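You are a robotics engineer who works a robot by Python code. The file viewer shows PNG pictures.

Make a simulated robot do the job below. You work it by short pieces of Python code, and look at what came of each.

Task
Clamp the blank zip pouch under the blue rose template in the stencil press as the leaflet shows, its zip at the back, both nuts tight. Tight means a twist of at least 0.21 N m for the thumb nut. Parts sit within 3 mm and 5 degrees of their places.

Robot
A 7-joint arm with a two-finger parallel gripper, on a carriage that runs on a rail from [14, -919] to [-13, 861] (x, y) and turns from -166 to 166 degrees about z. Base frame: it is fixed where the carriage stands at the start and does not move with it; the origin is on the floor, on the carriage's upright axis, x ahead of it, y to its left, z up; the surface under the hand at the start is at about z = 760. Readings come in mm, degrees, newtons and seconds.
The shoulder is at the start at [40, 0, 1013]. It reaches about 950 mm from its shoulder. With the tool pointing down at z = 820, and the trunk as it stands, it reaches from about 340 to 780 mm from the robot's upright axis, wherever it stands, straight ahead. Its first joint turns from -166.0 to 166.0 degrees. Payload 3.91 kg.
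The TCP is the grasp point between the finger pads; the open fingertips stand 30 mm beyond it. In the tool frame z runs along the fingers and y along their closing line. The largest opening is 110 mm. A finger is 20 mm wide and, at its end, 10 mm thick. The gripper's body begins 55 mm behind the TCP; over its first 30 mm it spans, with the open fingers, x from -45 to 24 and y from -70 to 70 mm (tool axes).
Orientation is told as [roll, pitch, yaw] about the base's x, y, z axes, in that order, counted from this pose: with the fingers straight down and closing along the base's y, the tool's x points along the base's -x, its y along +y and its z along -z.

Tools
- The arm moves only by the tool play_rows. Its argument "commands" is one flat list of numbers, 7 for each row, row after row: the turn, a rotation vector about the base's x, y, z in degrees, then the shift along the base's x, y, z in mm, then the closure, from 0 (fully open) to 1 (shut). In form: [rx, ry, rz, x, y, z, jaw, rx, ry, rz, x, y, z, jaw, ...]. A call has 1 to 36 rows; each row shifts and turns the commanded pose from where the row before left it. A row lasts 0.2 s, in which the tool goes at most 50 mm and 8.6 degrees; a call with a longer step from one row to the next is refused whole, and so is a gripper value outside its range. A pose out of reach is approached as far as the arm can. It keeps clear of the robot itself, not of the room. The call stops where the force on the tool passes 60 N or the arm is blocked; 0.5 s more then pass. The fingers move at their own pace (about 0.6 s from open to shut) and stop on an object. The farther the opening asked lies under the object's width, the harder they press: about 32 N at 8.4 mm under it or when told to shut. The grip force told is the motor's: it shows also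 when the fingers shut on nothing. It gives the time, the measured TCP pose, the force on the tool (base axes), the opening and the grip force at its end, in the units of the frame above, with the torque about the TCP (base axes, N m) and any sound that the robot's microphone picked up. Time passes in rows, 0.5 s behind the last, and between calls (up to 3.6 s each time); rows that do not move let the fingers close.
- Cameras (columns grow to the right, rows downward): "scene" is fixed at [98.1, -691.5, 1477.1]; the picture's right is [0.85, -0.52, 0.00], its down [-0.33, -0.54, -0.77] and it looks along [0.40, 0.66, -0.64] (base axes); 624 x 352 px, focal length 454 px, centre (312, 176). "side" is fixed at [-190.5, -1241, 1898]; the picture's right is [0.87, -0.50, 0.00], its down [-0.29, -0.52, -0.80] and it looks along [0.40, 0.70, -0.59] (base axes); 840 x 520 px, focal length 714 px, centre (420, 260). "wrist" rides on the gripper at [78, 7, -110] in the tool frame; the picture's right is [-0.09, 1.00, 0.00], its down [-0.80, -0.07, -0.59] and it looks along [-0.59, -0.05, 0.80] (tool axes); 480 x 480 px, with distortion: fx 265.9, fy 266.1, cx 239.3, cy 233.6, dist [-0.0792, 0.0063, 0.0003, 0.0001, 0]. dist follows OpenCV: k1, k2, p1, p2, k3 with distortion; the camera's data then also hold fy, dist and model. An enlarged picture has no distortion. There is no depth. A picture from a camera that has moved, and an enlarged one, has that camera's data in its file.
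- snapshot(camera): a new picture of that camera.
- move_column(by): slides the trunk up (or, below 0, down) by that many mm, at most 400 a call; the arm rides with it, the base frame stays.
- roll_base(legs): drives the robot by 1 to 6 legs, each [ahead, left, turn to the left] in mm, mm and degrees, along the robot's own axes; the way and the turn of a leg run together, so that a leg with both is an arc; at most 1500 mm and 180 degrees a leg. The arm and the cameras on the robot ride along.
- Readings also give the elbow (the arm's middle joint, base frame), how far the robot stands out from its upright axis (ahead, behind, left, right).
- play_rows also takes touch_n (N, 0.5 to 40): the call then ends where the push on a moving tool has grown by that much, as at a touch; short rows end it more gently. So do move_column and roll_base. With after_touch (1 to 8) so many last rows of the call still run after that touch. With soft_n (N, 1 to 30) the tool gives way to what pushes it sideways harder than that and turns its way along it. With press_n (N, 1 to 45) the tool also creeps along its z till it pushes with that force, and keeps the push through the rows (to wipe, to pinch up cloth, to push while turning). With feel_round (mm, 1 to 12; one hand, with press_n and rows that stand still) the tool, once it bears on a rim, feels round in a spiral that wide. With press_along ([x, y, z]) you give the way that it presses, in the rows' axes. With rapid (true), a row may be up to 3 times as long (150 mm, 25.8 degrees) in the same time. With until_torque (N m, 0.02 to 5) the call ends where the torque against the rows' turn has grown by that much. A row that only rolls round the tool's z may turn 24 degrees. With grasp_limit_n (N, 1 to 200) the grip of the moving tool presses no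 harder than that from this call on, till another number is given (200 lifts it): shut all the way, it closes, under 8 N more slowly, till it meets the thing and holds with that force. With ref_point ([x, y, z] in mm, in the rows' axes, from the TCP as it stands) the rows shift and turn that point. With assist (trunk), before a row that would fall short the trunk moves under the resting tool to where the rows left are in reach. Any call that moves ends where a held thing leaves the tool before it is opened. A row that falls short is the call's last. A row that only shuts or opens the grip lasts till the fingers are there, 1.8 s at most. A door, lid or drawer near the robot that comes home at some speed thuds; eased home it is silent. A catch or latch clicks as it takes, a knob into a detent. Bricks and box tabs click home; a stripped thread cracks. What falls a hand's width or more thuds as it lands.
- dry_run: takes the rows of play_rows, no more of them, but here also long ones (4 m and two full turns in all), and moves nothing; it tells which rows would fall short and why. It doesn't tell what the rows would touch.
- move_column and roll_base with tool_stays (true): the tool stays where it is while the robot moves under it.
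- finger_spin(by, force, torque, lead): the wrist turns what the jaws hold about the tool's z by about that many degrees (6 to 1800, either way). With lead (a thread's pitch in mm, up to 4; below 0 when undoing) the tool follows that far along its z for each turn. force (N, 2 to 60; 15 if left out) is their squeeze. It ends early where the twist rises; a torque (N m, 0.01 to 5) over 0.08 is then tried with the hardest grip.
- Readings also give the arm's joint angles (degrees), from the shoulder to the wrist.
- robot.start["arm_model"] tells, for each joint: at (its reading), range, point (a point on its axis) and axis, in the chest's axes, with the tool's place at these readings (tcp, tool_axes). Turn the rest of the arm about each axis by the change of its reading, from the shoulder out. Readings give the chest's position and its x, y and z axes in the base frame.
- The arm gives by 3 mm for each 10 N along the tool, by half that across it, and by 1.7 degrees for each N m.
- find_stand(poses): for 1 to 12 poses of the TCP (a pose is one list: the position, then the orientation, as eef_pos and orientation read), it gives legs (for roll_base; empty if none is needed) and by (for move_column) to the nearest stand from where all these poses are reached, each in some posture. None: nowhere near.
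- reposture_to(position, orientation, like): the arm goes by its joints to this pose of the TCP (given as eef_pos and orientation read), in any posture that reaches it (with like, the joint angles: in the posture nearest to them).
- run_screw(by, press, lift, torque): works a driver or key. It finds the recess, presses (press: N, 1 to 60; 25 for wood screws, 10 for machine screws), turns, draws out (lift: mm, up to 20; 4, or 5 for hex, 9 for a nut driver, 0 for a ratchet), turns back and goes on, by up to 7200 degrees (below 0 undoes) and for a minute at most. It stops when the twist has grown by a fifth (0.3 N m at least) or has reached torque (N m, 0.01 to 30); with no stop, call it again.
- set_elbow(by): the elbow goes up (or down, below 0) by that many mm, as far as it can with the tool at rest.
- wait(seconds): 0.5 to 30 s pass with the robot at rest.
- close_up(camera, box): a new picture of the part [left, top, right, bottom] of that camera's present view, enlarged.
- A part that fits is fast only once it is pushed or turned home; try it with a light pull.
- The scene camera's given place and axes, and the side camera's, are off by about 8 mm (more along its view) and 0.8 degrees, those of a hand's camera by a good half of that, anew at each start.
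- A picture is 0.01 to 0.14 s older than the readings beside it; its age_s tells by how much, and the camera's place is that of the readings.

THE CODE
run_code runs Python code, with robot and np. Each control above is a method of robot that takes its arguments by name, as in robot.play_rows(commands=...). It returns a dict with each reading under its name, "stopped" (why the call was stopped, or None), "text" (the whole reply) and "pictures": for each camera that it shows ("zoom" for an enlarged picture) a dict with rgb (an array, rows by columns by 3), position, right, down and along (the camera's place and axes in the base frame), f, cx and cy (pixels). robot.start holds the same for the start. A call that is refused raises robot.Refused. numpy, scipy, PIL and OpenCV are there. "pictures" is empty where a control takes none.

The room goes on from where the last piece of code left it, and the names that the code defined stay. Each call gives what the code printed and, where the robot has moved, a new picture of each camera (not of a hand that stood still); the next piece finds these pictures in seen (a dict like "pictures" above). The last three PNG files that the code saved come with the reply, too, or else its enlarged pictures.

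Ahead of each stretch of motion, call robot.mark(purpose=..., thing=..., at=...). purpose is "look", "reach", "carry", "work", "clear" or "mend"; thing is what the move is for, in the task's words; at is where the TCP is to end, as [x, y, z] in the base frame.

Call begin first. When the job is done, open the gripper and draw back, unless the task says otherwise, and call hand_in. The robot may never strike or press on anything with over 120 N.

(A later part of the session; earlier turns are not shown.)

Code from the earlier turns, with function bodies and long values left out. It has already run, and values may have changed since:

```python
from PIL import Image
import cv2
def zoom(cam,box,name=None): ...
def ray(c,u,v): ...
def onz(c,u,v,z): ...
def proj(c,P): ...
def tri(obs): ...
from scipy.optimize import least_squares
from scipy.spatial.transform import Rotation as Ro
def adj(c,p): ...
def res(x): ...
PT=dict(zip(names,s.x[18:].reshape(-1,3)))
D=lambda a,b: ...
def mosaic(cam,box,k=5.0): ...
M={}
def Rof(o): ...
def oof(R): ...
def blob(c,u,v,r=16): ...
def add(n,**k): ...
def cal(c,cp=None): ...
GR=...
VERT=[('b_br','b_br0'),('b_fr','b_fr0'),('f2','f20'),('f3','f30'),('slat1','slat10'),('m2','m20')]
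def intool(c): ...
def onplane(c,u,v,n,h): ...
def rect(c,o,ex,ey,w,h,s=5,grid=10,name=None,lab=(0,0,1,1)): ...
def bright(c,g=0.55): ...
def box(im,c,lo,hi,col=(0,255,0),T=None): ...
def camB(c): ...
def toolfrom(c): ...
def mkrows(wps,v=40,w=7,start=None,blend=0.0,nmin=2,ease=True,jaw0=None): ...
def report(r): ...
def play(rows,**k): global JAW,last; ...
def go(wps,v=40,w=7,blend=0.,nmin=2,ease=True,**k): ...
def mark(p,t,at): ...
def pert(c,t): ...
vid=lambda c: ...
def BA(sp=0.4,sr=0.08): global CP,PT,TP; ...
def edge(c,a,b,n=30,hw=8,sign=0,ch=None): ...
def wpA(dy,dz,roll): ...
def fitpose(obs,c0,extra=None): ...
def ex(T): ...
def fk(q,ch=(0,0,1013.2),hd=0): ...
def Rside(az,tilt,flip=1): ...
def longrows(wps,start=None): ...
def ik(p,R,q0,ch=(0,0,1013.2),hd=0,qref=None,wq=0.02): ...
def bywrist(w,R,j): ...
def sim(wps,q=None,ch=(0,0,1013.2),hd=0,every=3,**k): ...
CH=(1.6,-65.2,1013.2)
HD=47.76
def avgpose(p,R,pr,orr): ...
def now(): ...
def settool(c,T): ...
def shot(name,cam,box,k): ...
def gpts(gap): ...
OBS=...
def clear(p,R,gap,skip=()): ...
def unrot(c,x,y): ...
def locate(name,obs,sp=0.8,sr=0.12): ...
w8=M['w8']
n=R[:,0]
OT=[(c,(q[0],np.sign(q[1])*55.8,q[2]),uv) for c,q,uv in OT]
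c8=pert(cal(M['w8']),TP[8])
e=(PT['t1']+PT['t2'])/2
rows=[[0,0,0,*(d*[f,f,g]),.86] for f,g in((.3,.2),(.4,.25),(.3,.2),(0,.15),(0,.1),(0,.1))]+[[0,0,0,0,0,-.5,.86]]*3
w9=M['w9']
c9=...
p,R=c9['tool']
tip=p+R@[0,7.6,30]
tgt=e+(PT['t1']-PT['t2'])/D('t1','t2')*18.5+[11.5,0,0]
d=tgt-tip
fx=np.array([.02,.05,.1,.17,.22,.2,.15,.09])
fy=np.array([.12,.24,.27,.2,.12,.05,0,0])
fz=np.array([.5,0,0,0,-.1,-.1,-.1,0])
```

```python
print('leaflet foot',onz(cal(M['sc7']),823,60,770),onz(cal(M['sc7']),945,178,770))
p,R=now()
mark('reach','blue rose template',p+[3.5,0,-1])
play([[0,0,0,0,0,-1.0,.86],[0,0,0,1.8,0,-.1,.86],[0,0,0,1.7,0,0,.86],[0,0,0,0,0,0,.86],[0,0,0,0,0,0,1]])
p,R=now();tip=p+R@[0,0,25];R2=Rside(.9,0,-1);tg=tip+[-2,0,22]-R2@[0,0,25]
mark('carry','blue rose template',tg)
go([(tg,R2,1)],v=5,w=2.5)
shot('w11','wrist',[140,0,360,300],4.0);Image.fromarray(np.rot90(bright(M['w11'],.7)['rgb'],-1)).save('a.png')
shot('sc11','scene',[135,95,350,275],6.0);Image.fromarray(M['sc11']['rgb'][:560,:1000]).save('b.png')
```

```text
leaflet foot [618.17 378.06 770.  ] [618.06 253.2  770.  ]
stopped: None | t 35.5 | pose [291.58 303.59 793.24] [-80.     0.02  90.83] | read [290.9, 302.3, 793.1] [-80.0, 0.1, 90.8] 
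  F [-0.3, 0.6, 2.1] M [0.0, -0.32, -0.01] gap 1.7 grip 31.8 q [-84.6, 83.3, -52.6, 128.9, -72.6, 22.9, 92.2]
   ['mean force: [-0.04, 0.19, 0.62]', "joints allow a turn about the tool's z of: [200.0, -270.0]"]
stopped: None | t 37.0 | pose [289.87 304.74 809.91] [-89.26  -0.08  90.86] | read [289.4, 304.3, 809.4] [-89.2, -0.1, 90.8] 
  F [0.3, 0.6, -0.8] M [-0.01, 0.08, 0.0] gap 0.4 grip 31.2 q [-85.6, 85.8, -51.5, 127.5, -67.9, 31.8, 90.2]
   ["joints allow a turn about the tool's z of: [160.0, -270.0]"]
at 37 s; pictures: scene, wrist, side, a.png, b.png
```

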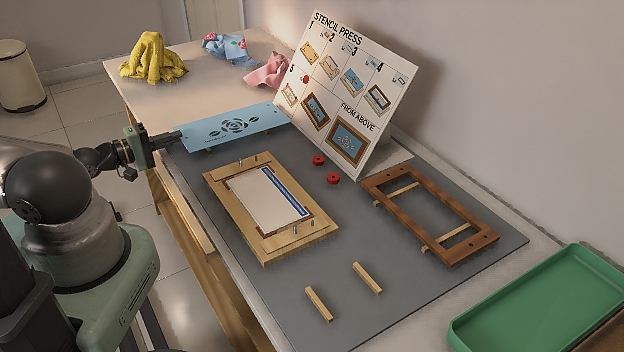

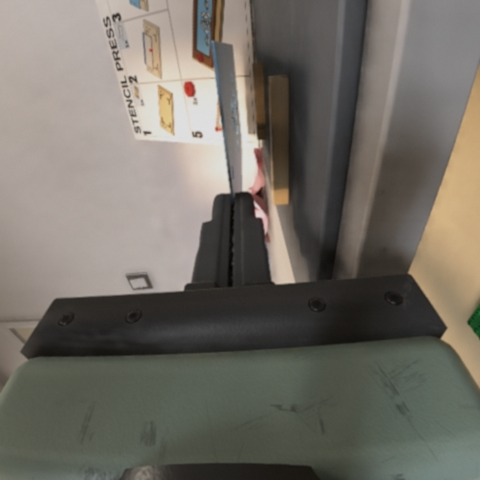

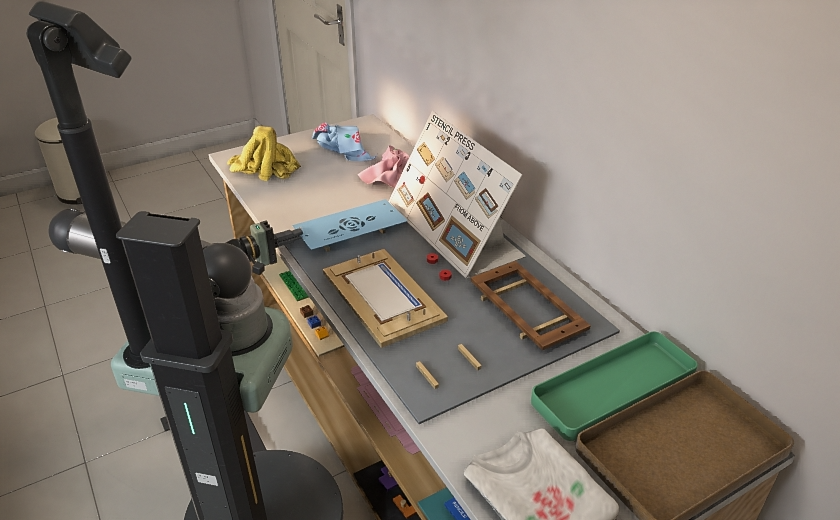

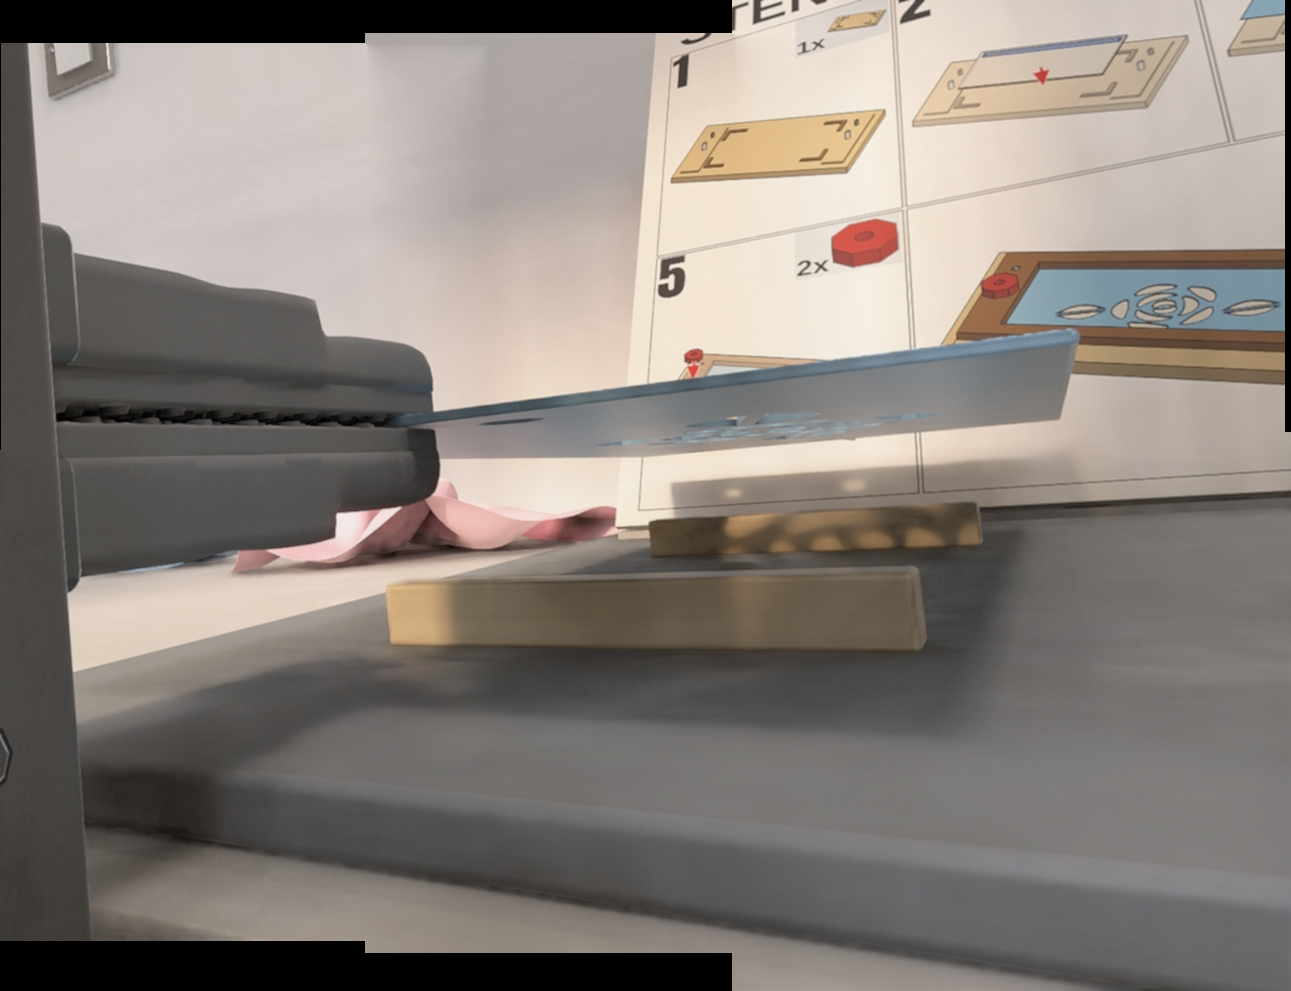

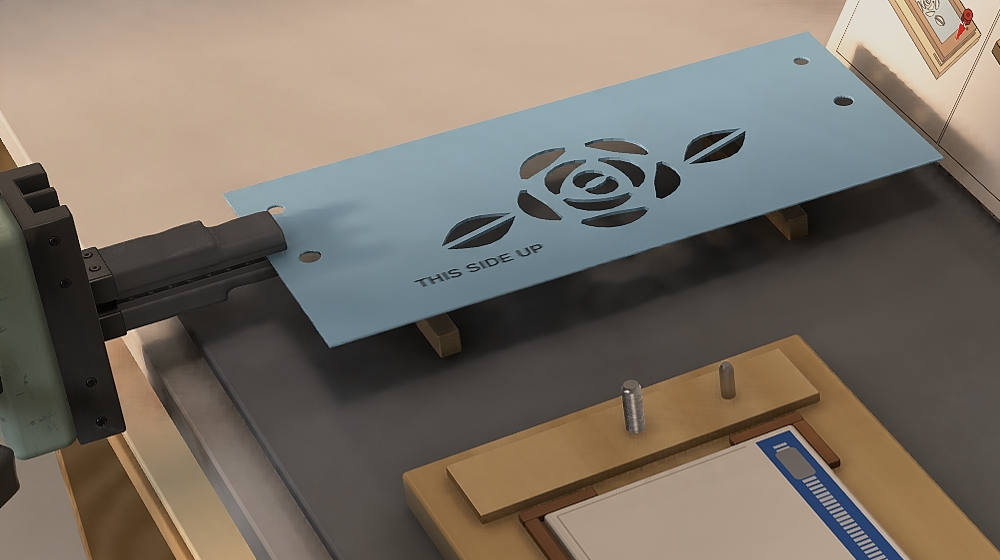

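```python
eu=PT['th3']-PT['th1'];eu[2]=0;eu/=np.linalg.norm(eu);ev=np.cross([0,0,1],eu);Bt=np.stack([eu,ev,[0,0,1]],1)
TM={k:Bt.T@(PT[k]-PT['th1'])*[1,1,0] for k in('t1','t2','t3','t4','th1','th2','th3','th4')};print(TM)
def fitbody(obs,T0,extra=None):
    def T(x): return T0[0]+x[:3],Ro.from_rotvec(np.radians(x[3:])).as_matrix()@T0[1]
    def res(x):
        p,R=T(x);r=[proj(c,p+R@np.array(P,float))-uv for c,P,uv in obs]
        if extra: r.append(extra(p,R))
        return np.concatenate(r)
    s=least_squares(res,np.zeros(6),loss='soft_l1');print('res',s.fun.round(1));return T(s.x)
w=M['w11'];cw=cal(w);cs=cal(M['sc11']);dn=np.array([0,0,-1.5])
obs=[(cs,TM[k],uv) for k,uv in(('t1',(223,194)),('t2',(331,346)),('t3',(943,157)),('t4',(808,31)),('th1',(309.5,256.5)),('th3',(843.5,101)),('th4',(801,61)))]
obs+=[(cw,TM['t2'],unrot(w,1074,327)),(cw,TM['t2']+dn,unrot(w,1076,341)),(cw,TM['t3']+dn,unrot(w,1060,418)),(cw,TM['th1']+dn,unrot(w,513,421))]
Tt=fitbody(obs,(PT['th1']+[4,0,25],Bt));p,R=w['tool']
HT=(R.T@(Tt[0]-p),R.T@Tt[1]);print(Tt[0],Ro.from_matrix(Tt[1]).as_euler('xyz',degrees=True),HT[0],HT[1]@TM['th3']+HT[0])
c7s=cal(M['sc7']);c7d=cal(M['sd7'])
ST={}
for k,a,b in(('studL',(631,383.5),(532.5,364)),('studR',(961,782.5),(833,705.5)),('pinL',(726,363.5),(620,347)),('pinR',(1065.5,749.5),(926,683))):
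    z=PT[k][2];A_,B_=onz(c7s,*a,z),onz(c7d,*b,z);ST[k]=(A_+B_)/2;print(k,A_,B_,PT[k])
print('riser',PT['rR_bo'][2],'stud feet',onz(c7s,634,429.5,PT['rR_bo'][2]),onz(c7s,961.5,830.5,PT['rR_bo'][2]))
d=ST['studR']-ST['studL'];az=np.degrees(np.arctan2(d[1],d[0]));print(az)
def Rtem(az,tilt): return Ro.from_euler('yz',[tilt,az],degrees=True).as_matrix()
def toolfor(Pfar,Rt):
    R=Rt@HT[1].T;return Pfar-R@(HT[0]+HT[1]@TM['th3']),R
pp,Rp=toolfor(ST['studR']+[0,0,1.5+7],Rtem(az,4.5));print(pp)
p,R=now()
W=[(p+[0,-4,48],Rside(-3,.7,-1),1),([352,245,860],Rside(-50,1.5,-1),1),(pp+[-6,6,10],Rside(az+3,3.5,-1),1),(pp,Rp,1)]
rows,Q=mkrows(W,v=22,w=5,blend=1.5)
OBS['slat']=((364,234,770),(378,340,783));OBS['slat2']=((524,234,770),(538,345,783));OBS.pop('templ',None)
for (p_,R_) in Q[1:]:
    R_=R_.as_matrix();C=np.array([p_+R_@(HT[0]+HT[1]@TM[k]) for k in('t1','t2','t3','t4')]);print(p_.round(),clear(p_,R_,1),C[:,0].max().round(),C[:,2].min().round())
print(robot.dry_run(commands=[float(x) for x in rows.ravel()]+longrows([(pp+[0,-2,-8],Rside(az,9,-1),1),(pp+[0,-2,-28],Rside(az,25,-1),1),(pp+[0,25,-15],Rside(az,25,-1),1)],start=W[-1][:2]))['text'])
sim(W,ch=CH,hd=HD,v=22,w=5,blend=1.5)
```

```text
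{'t1': array([-15.77,  65.3 ,  -0.  ]), 't2': array([-15.65, -65.36,  -0.  ]), 't3': array([275.21, -65.89,  -0.  ]), 't4': array([275.53,  65.67,  -0.  ]), 'th1': array([0., 0., 0.]), 'th2': array([-0.09, 41.91, -0.  ]), 'th3': array([259.16,   0.  ,  -0.  ]), 'th4': array([259.17,  41.96,  -0.  ])}
res [ 0.3 -0.2 -1.2 -1.6  0.6 -0.7 -0.3 -0.2  0.7 -0.6 -0.5 -0.8 -0.1 -0.3 -0.7 -0.2  0.5 -0.2  1.5 -0.7  0.7  0.5]
[325.74 286.09 810.02] [-0.12  1.39  0.88] [19.18 -0.59 35.58] [ 19.12   2.36 294.72]
studL [403.98 127.72 815.  ] [403.89 127.46 815.  ] [403.61 127.05 815.  ]
studR [ 407.76 -132.07  814.99] [ 408.04 -131.68  814.99] [ 407.11 -132.    814.99]
pinL [446.11 128.99 807.83] [446.24 129.04 807.83] [445.37 127.75 807.83]
pinR [ 450.02 -130.84  807.76] [ 450.22 -130.5   807.76] [ 449.02 -131.38  807.76]
riser 791.7690706309713 stud feet [402.98 127.85 791.77] [ 407.39 -132.28  791.77]
-89.12406623374486
[422.6  162.28 845.69]
[290. 304. 817.] ('table', np.float64(20.9)) 601.0 810.0
[290. 303. 831.] ('table', np.float64(20.6)) 602.0 825.0
[292. 300. 846.] ('table', np.float64(21.8)) 605.0 839.0
[296. 296. 855.] ('table', np.float64(25.5)) 610.0 848.0
[301. 291. 858.] ('table', np.float64(25.9)) 615.0 851.0
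[308. 285. 859.] ('mat', np.float64(24.3)) 619.0 851.0
[314. 279. 859.] ('mat', np.float64(20.3)) 621.0 851.0
[320. 273. 859.] ('mat', np.float64(20.0)) 620.0 850.0
[327. 268. 859.] ('mat', np.float64(20.3)) 617.0 850.0
[333. 262. 859.] ('mat', np.float64(20.6)) 613.0 850.0
[340. 256. 860.] ('mat', np.float64(20.9)) 606.0 850.0
[346. 250. 860.] ('mat', np.float64(21.1)) 597.0 849.0
[354. 242. 860.] ('mat', np.float64(21.2)) 588.0 848.0
[361. 234. 859.] ('slat', np.float64(17.4)) 577.0 847.0
[370. 224. 859.] ('slat', np.float64(8.1)) 565.0 845.0
[379. 213. 858.] ('slat', np.float64(7.5)) 553.0 843.0
[387. 203. 858.] ('slat', np.float64(7.2)) 539.0 841.0
[396. 193. 857.] ('slat', np.float64(6.9)) 523.0 839.0
[405. 182. 856.] ('slat', np.float64(6.3)) 507.0 836.0
[413. 172. 854.] ('slat', np.float64(6.8)) 491.0 833.0
[419. 165. 851.] ('slat', np.float64(13.6)) 479.0 828.0
[423. 162. 846.] ('mat', np.float64(9.5)) 474.0 822.0
every row is in reach
0 [290. 305. 810.] [-85.  86. -52. 127. -68.  32.  90.] 0.0 elbow [-211.  262. 1018.] wrist [ 85. 302. 813.] 396
3 [292. 300. 846.] [-84.  79. -53. 129. -65.  35.  82.] 0.0 elbow [-199.  267. 1065.] wrist [ 87. 313. 848.] 390
6 [308. 285. 859.] [-76.  72. -51. 124. -55.  45.  69.] 0.0 elbow [-150.  289. 1107.] wrist [111. 343. 862.] 416
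9 [327. 268. 859.] [-66.  70. -48. 117. -45.  55.  60.] 0.0 elbow [ -94.  309. 1122.] wrist [151. 373. 863.] 452
12 [346. 250. 860.] [-57.  69. -46. 110. -37.  65.  53.] 0.0 elbow [ -39.  323. 1124.] wrist [203. 396. 865.] 489
15 [370. 224. 859.] [-48.  70. -45. 103. -31.  73.  48.] 0.0 elbow [  18.  331. 1119.] wrist [268. 401. 866.] 519
18 [396. 193. 857.] [-38.  71. -45.  97. -25.  81.  45.] 0.0 elbow [  80.  330. 1110.] wrist [342. 390. 867.] 548
21 [419. 165. 851.] [-30.  74. -45.  90. -20.  88.  42.] 0.0 elbow [ 137.  321. 1095.] wrist [411. 370. 864.] 577
22 [423. 162. 846.] [-28.  74. -45.  89. -19.  89.  42.] 0.0 elbow [ 145.  320. 1090.] wrist [420. 367. 859.] 582
at 37 s; pictures: scene, wrist, side
```

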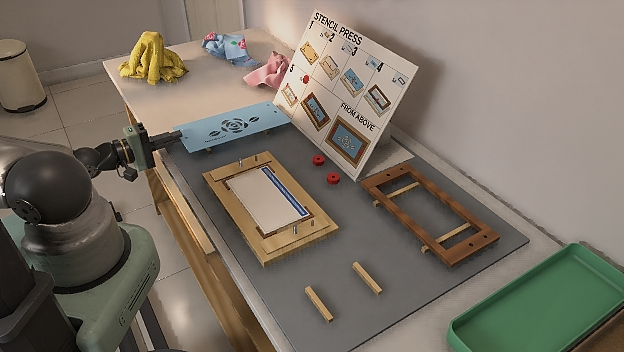

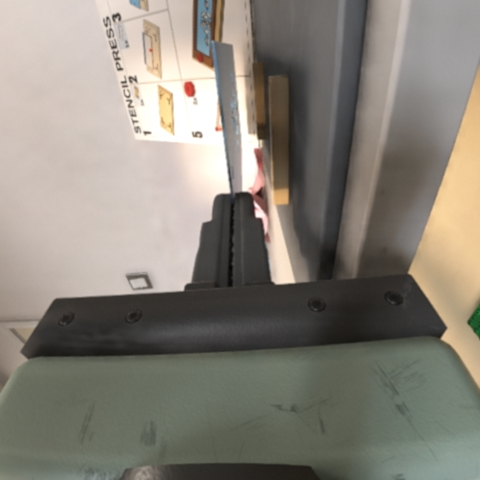

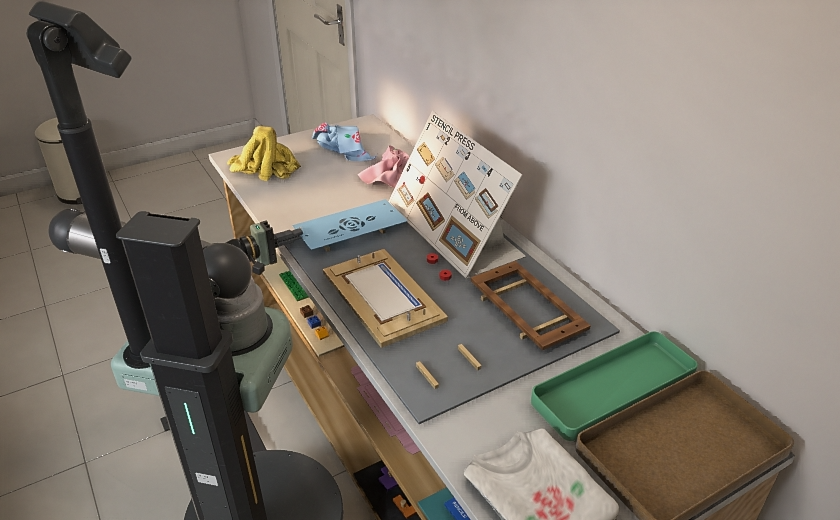

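```python
print('leaflet top',onplane(cal(M['sc0']),1392,335,(0,1,0),onz(cal(M['sc0']),1076,905,770)[1]))
W=[(p+[-2,-4,50],Rside(-3,.7,-1),1),([349,245,863],Rside(-50,1.5,-1),1),(pp+[-6,6,12],Rside(az+3,3.5,-1),1),(pp,Rp,1)]
mark('carry','blue rose template',pp)
go(W,v=22,w=5,blend=1.5)
shot('w12','wrist',[160,0,330,260],5.0);Image.fromarray(np.rot90(bright(M['w12'],.7)['rgb'],-1)).save('a.png')
shot('sc12','scene',[135,95,350,275],6.0);Image.fromarray(M['sc12']['rgb']).save('b.png')
shot('sd12','side',[270,195,455,352],6.0);Image.fromarray(M['sd12']['rgb']).save('c.png')
```

```text
leaflet top [ 774.59  -39.63 1032.5 ]
stopped: None | t 41.8 | pose [421.15 161.34 845.6 ] [-86.26  -0.03   0.81] | read [420.3, 161.6, 844.9] [-86.2, 0.0, 0.8] 
  F [0.5, 0.1, -0.6] M [0.09, -0.01, -0.02] gap 0.4 grip 31.8 q [-28.5, 74.5, -45.5, 89.1, -18.3, 88.5, 42.3]
   ["joints allow a turn about the tool's z of: [170.0, -250.0]"]
at 42 s; pictures: scene, wrist, side, a.png, b.png, c.png
```

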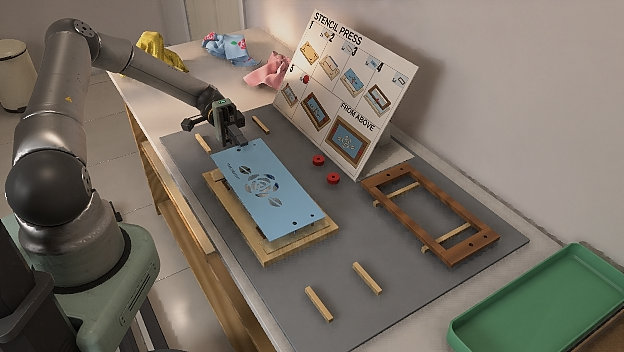

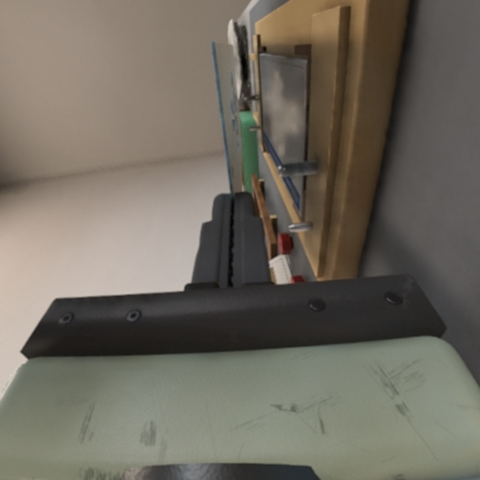

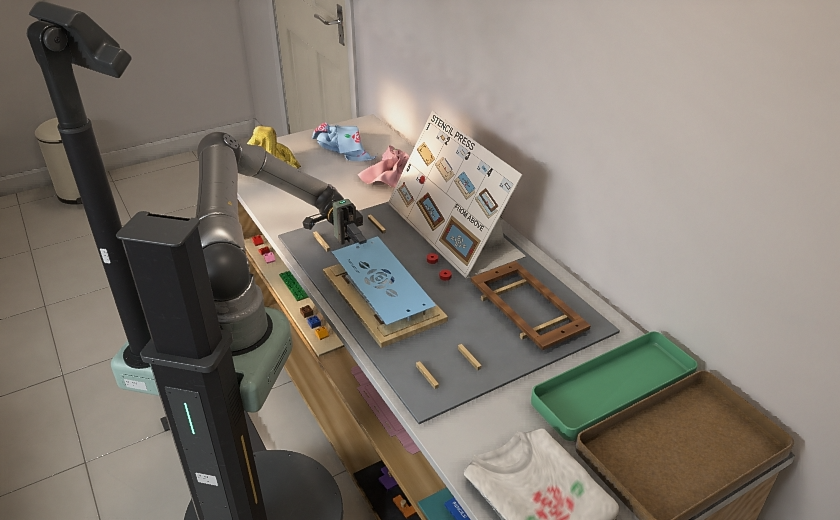

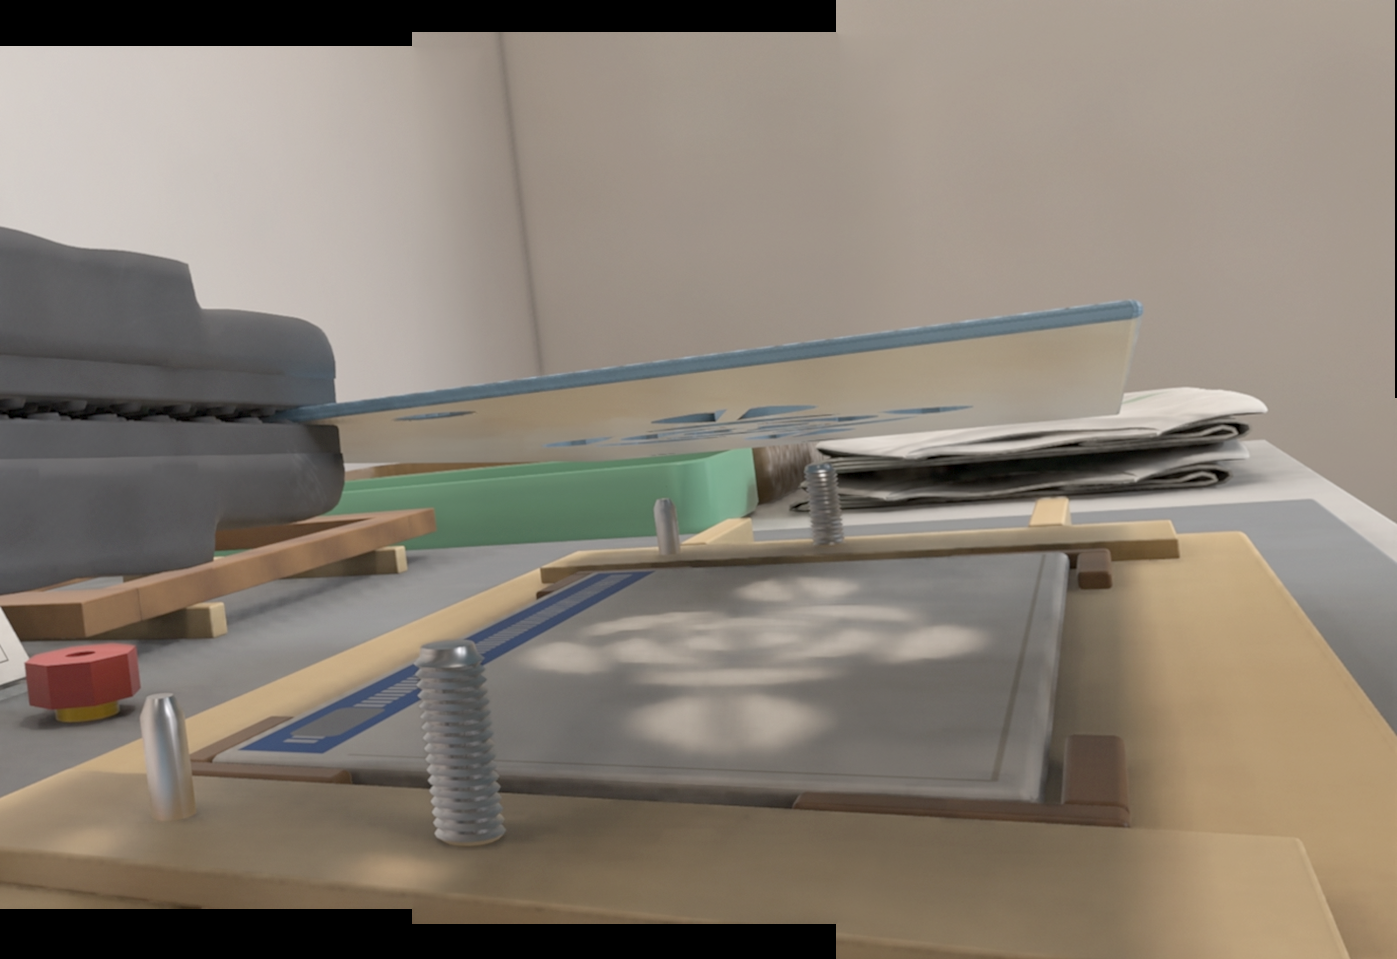

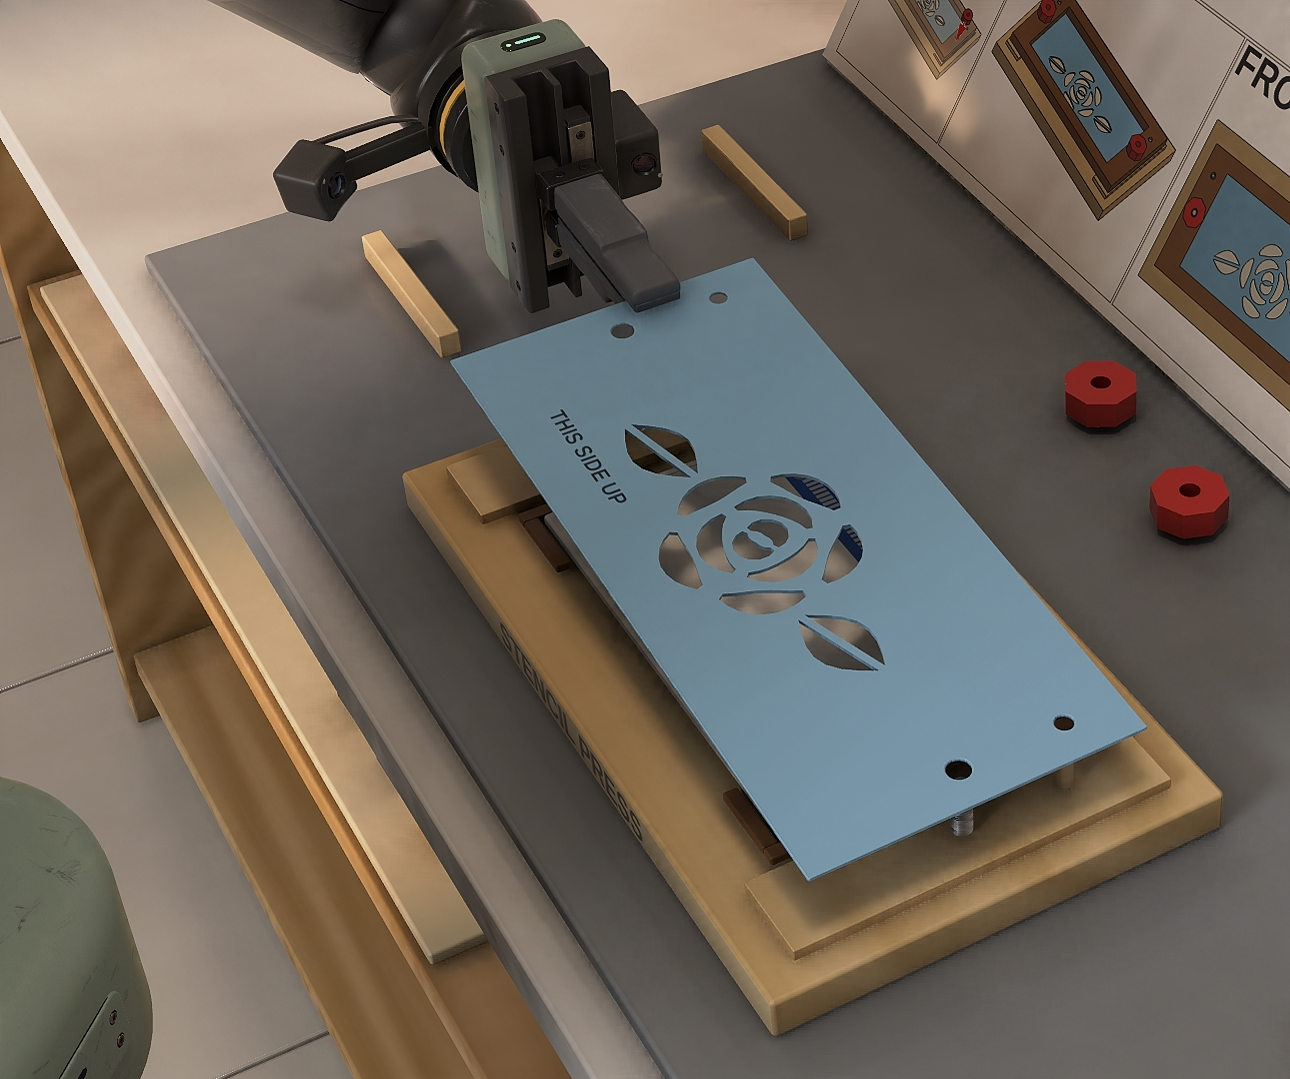

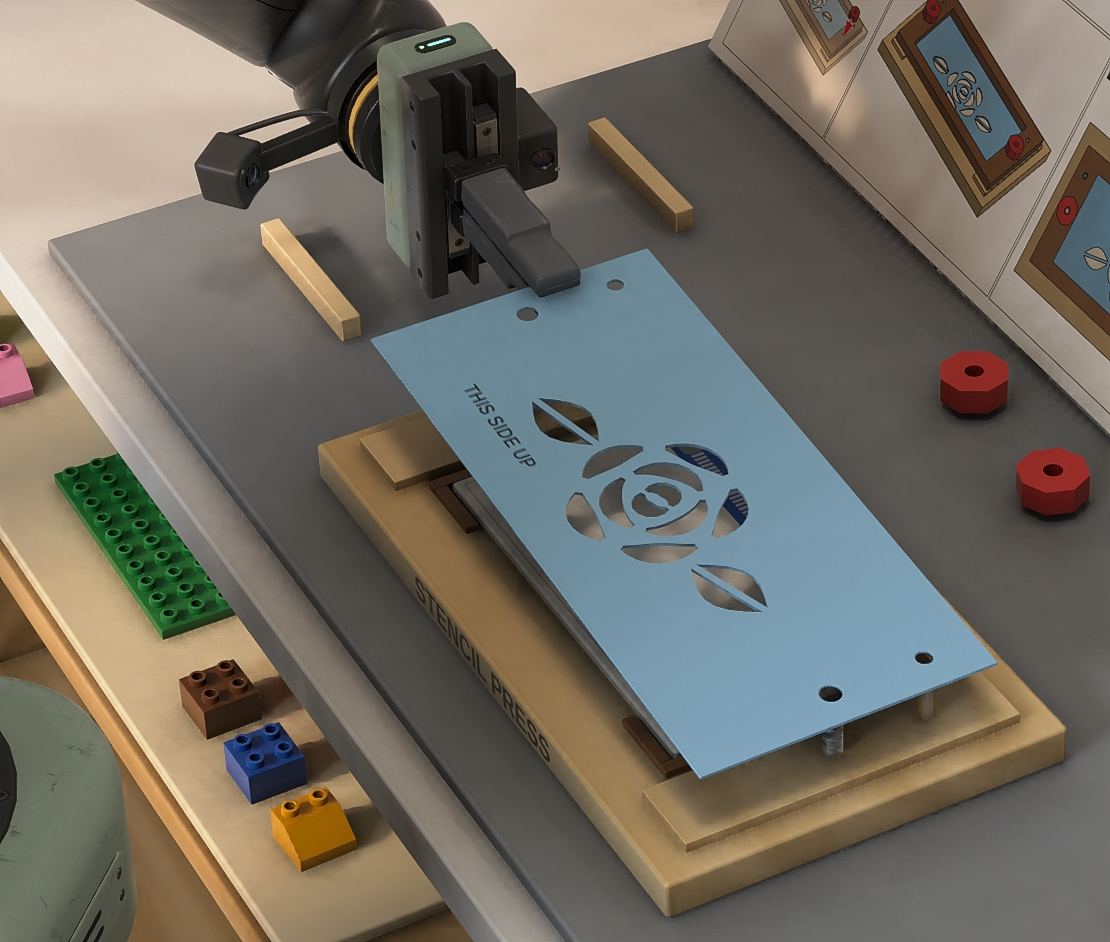

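```python
w=M['w12']
for k,a,b,xy in(('studL',(631,383.5),(532.5,364),(448,644)),('studR',(961,782.5),(833,705.5),(818.5,464.5)),('pinL',(726,364.5),(620,348),(160,696)),('pinR',(1065.5,750),(926,684),(664,499)),
   ('studL0',(634,429.5),(535,408),(469.5,834)),('studR0',(961.5,830.5),(833,750),(829,544)),('pinL0',(728,396),(621,378),(173,815)),('pinR0',(1064.5,785),(925.5,716),(670,554)),
   ('rRfi',(745,888),(642,792),(1176,540)),('rRfo',(796,953),(688,846),(1172,521)),('rLfi',(481,516),(395,484),(1301,838))):
    add('N'+k,sc7=a,sd7=b,w12=unrot(w,*xy))
GR+=[['NstudL','NstudR','studL','studR'],['NpinL','NpinR','pinL'],['NstudL0','NstudR0','NpinL0','NpinR0','NrRfi','NrRfo','NrLfi','rR_fi']]
VERT+=[('N'+k,'N'+k+'0') for k in('studL','studR','pinL','pinR')]
add('nutR',w12=unrot(w,80,654));add('f2',w12=unrot(w,435,509));add('m2',w12=unrot(w,1314,499))
BA(0.5,0.1)
ST={k:PT['N'+k] for k in('studL','studR','pinL','pinR')};print(ST,D('NstudL','NstudR'),D('th1','th3'))
eu=PT['th3']-PT['th1'];eu[2]=0;eu/=np.linalg.norm(eu);ev=np.cross([0,0,1],eu);Bt=np.stack([eu,ev,[0,0,1]],1)
TM={k:Bt.T@(PT[k]-PT['th1'])*[1,1,0] for k in TM}
cw=pert(cal(w),TP[12]);cs=cal(M['sc12']);cd=cal(M['sd12'])
obs=[(cs,TM[k],uv) for k,uv in(('t1',(753,258)),('t2',(450,362)),('t3',(810,877)),('t4',(1146,728)),('th1',(622.3,330)),('th2',(718.5,297)),('th3',(958.5,769)),('th4',(1063.5,722)))]
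obs+=[(cd,TM[k],uv) for k,uv in(('t1',(647,249)),('t2',(371,340)),('t3',(701,775)),('t4',(997,662)),('th1',(527.5,313.5)),('th2',(615.5,284.5)),('th3',(830.5,693)),('th4',(924,657.5)))]
obs+=[(cw,TM['t2'],unrot(w,1140,298)),(cw,TM['t2']+dn,unrot(w,1143,316)),(cw,TM['t3']+dn,unrot(w,1119,413)),(cw,TM['th1']+dn,unrot(w,435,416))]
p,R=cw['tool'];Tt=fitbody(obs,(p+R@HT[0],R@HT[1]))
HT=(R.T@(Tt[0]-p),R.T@Tt[1]);print(HT[0],HT[1]@TM['th3']+HT[0],Ro.from_matrix(Tt[1]).as_euler('xyz',degrees=True))
for a,b in(('th1','studL'),('th2','pinL'),('th3','studR'),('th4','pinR')): print(a,Tt[0]+Tt[1]@(TM[a]+dn/2)-ST[b])
```

```text
sc0 rms 0.73 [('z3', [2.1, 0.2])]
sd0 rms 0.74 [('rL_fo', [-0.6, 2.2]), ('rR_fi', [-0.1, -2.2]), ('rR_fo', [-0.0, -2.5]), ('b_br0', [0.0, 2.6])]
w0 rms 0.77 [('b_fr', [0.5, 2.2]), ('fi1', [-2.6, 0.5]), ('s3', [-2.2, -0.5])]
w1 rms 0.5 []
w3 rms 0.23 []
sd3 rms 0.87 []
w4 rms 0.28 []
sc3 rms 0.47 []
sc1 rms 0.43 []
sd1 rms 0.67 []
w7 rms 0.48 []
sc7 rms 0.79 [('NstudL0', [2.2, -0.6]), ('NrRfi', [0.5, -2.4])]
sd7 rms 0.55 []
w8 rms 0.48 []
w12 rms 0.79 [('NstudR0', [2.3, 0.2])]
w6 rms 0.17 []
tool w0 (10, np.float64(-55.8), 29.5) [-0.17 -3.17]
tool w0 (-10, np.float64(55.8), 29.5) [-0.75  3.1 ]
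tool sc0 (-10, np.float64(55.8), 29.5) [2.03 0.54]
[[ 2.8  -0.54 -6.57 -0.28  0.17 -0.36]
 [-2.2  -3.48  1.14 -0.07 -0.07 -0.08]
 [ 2.55 -3.34 -1.14  0.18 -0.03  0.6 ]] 133.8087198323163 {0: array([ 0.21, -0.23, -0.09,  0.01, -0.04, -0.02]), 1: array([ 0.05, -0.12, -0.18, -0.02,  0.02, -0.17]), 3: array([-0.26, -0.11,  0.07, -0.01, -0.01,  0.06]), 4: array([ 0.07,  0.72,  0.34,  0.03, -0.01,  0.08]), 6: array([-0.  ,  0.03,  0.05,  0.01, -0.01, -0.01]), 7: array([ 0.56, -0.15,  0.39, -0.03, -0.03,  0.02]), 8: array([-0.27, -0.22, -0.02, -0.04, -0.  , -0.08]), 12: array([-0.3 ,  0.27, -0.76, -0.02,  0.01,  0.02])}
{'studL': array([403.58, 126.88, 815.2 ]), 'studR': array([ 407.61, -132.1 ,  815.26]), 'pinL': array([445.48, 127.74, 808.53]), 'pinR': array([ 449.3 , -131.78,  808.62])} 259.0 259.1
res [-1.5  1.1 -0.2 -0.5 -2.4  1.6  1.4 -1.  -0.5  1.4 -1.   1.4 -0.4 -0.9  0.  -0.3 -1.   0.4 -0.4 -0.8 -1.3  1.4  0.8  0.4 -0.5  0.8 -0.8  0.8 -0.1 -0.8 -0.
 -0.9 -0.5  0.4  0.5  1.1  0.6  0.5 -0.6 -1.8]
[19.33 -0.65 35.77] [ 18.77   2.24 294.82] [ -0.07   4.36 -89.04]
th1 [-1.54 -1.23 27.22]
th2 [-1.54 -1.3  33.84]
th3 [-1.24 -0.54  7.48]
th4 [-1.   -0.17 14.07]
at 42 s; pictures: none, as the robot has not moved
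```

```python
REFW=cw
def track(c,ref,P,h=16,sr=18):
    a=proj(ref,P);b=proj(c,P);ai=np.round(a).astype(int);bi=np.round(b).astype(int)
    t=ref['rgb'][ai[1]-h:ai[1]+h+1,ai[0]-h:ai[0]+h+1];s=c['rgb'][bi[1]-h-sr:bi[1]+h+sr+1,bi[0]-h-sr:bi[0]+h+sr+1]
    m=cv2.matchTemplate(s,t,cv2.TM_CCOEFF_NORMED);m2=cv2.resize(m,None,fx=8,fy=8,interpolation=cv2.INTER_CUBIC);_,sc,_,l=cv2.minMaxLoc(m2)
    return bi-sr+(np.array(l)+.5)/8-.5+(a-ai),sc
def tedges(c,T):
    out=[]
    for a,b,f0,f1,off in(('t2','t3',.05,.95,dn*.6),('t3','t4',.05,.95,dn),('t4','t1',.05,.95,dn*0),('t2','t1',.05,.4,dn*0)):
        A,B=TM[a]+off,TM[b]+off;q=proj(c,T[0]+np.array([A+(B-A)*f0,A+(B-A)*f1])@T[1].T)
        out.append((c,A,B,edge(c,q[0],q[1],n=14,hw=10,ch=(-1,0.3,1.2))))
    return out
def lineres(E,p,R):
    r=[]
    for c,A,B,pts in E:
        q=proj(c,p+np.array([A,B])@R.T);t=q[1]-q[0];t/=np.linalg.norm(t);d=pts-q[0];r.append(t[0]*d[:,1]-t[1]*d[:,0])
    return np.array(r)
E12=tedges(cs,Tt)+tedges(cd,Tt);BIAS=np.median(lineres(E12,*Tt),axis=1)[:,None];print(BIAS.ravel())
def measT(n,rigid=True,T0=None):
    w=cal(shot('w%d'%n,'wrist',[160,0,330,260],5.0));s=cal(shot('sc%d'%n,'scene',[190,120,350,275],6.0));d=cal(shot('sd%d'%n,'side',[315,220,455,352],6.0))
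    p,R=w['tool'];T=(p+R@HT[0],R@HT[1]) if T0 is None else T0
    E=tedges(s,T)+tedges(d,T)
    ob=[(PT[k],)+track(w,REFW,PT[k],h=h) for k,h in(('NstudL0',36),('NpinL0',30),('NstudR0',20),('NpinR0',16),('NrRfi',22),('nutR',22))] if rigid else []
    ob=[o for o in ob if o[2]>.8]
    def res(t):
        c=pert(w,t);p,R=c['tool']
        return np.r_[np.ravel([proj(c,P)-uv for P,uv,_ in ob]),(lineres(E,p+R@HT[0],R@HT[1])-BIAS).ravel()/2,t/np.array([1]*3+[.15]*3)]
    so=least_squares(res,np.zeros(6),loss='soft_l1');p,R=pert(w,so.x)['tool'];T=(p+R@HT[0],R@HT[1]);print('corr',so.x,so.fun[:2*len(ob)].round(1),np.abs(so.fun[2*len(ob):-6]).mean().round(2))
    for a,b in(('th1','studL'),('th2','pinL'),('th3','studR'),('th4','pinR')): print(a,T[0]+T[1]@(TM[a]+dn/2)-ST[b])
    Image.fromarray(np.rot90(bright(w,.7)['rgb'],-1)).save('a.png');Image.fromarray(s['rgb']).save('b.png')
    return T,(p,R)
mark('carry','blue rose template',now()[0]+[1.25,.45,-5])
play([[0,0,0,.6,.2,-1.5,1],[0,0,0,.65,.25,-2,1],[0,0,0,0,0,-1.3,1]])
Tt,TT=measT(13)
```

```text
[ 0.   -0.5   1.12 -1.5   0.25 -0.5   0.87 -1.25]
stopped: None | t 42.8 | pose [423.99 162.63 839.51] [-86.28  -0.12   0.96] | read [423.5, 162.9, 838.5] [-86.2, 0.0, 0.9] 
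  F [1.0, 0.1, 0.1] M [0.1, 0.06, 0.01] gap 0.4 grip 31.7 q [-28.1, 75.2, -45.3, 88.3, -18.2, 88.4, 42.4]
   ["joints allow a turn about the tool's z of: [170.0, -250.0]"]
corr [-0.83 -0.66 -0.26 -0.01  0.05 -0.04] [ 0.2  0.1 -0.3 -0.2 -0.2  1.2  0.2  0.6 -0.7  1.1  0.1 -0.8] 0.14
th1 [ 0.83 -0.9  21.62]
th2 [ 0.83 -0.9  28.28]
th3 [ 1.54 -0.2   1.91]
th4 [1.77 0.23 8.53]
at 43 s; pictures: scene, wrist, side, a.png, b.png
```

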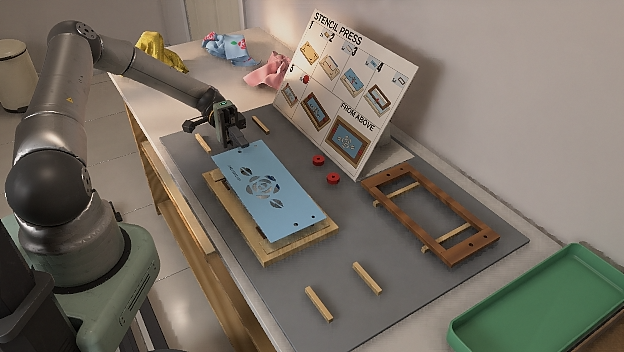

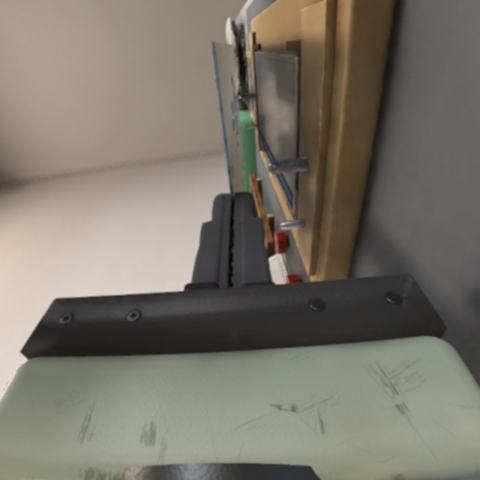

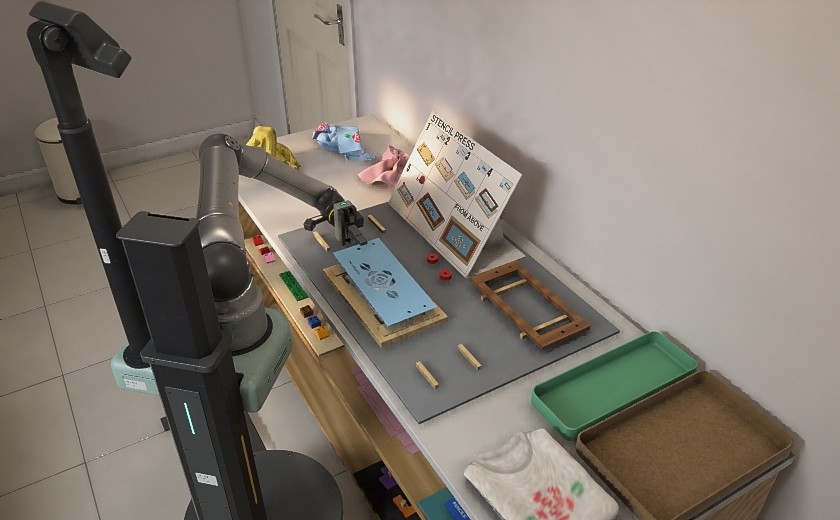

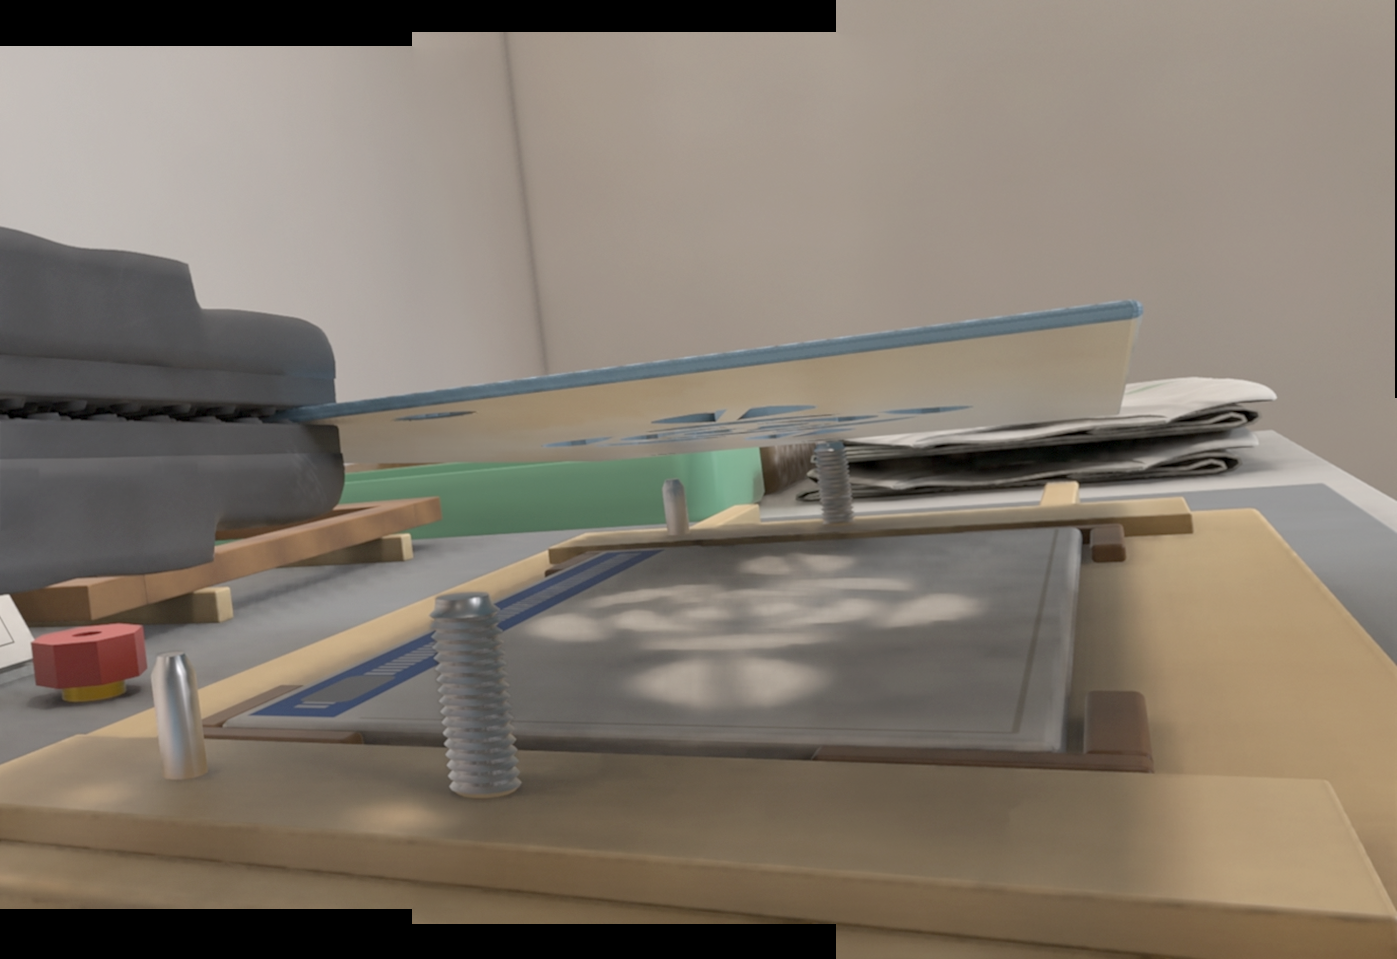

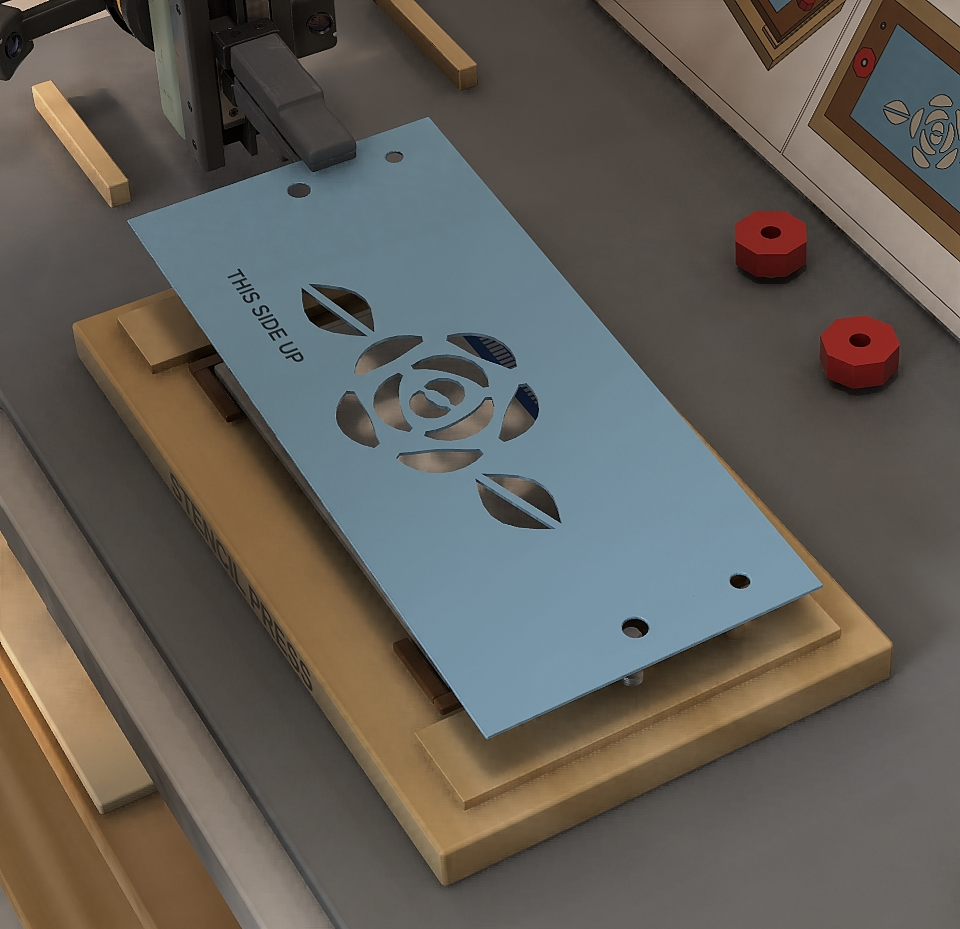

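```python
mark('carry','blue rose template',now()[0]+[-.9,.1,-4])
play([[0,0,-.07,-.85,.1,0,1],[0,0,0,0,0,-.7,1],[0,0,0,0,0,-1.6,1],[0,0,0,0,0,-1.7,1]])
Tt,TT=measT(14)
```

```text
stopped: None | t 43.9 | pose [421.66 161.25 835.68] [-86.24  -0.04   0.82] | read [421.4, 160.9, 835.2] [-86.2, 0.0, 0.8] 
  F [0.4, 1.1, -0.1] M [0.07, -0.03, -0.04] gap 0.4 grip 31.7 q [-28.0, 75.6, -45.1, 88.2, -18.0, 88.3, 42.6]
   ["joints allow a turn about the tool's z of: [170.0, -250.0]"]
corr [ 1.07  0.2   0.03 -0.26  0.01  0.08] [-0.  -0.2 -0.9 -0.9  3.3  4.   2.1 -0.4  0.8 -1.4] 0.22
th1 [ 0.38 -1.43 18.22]
th2 [ 0.38 -1.45 24.85]
th3 [ 1.   -0.8  -0.55]
th4 [ 1.23 -0.38  6.05]
at 44 s; pictures: scene, wrist, side, a.png, b.png
```

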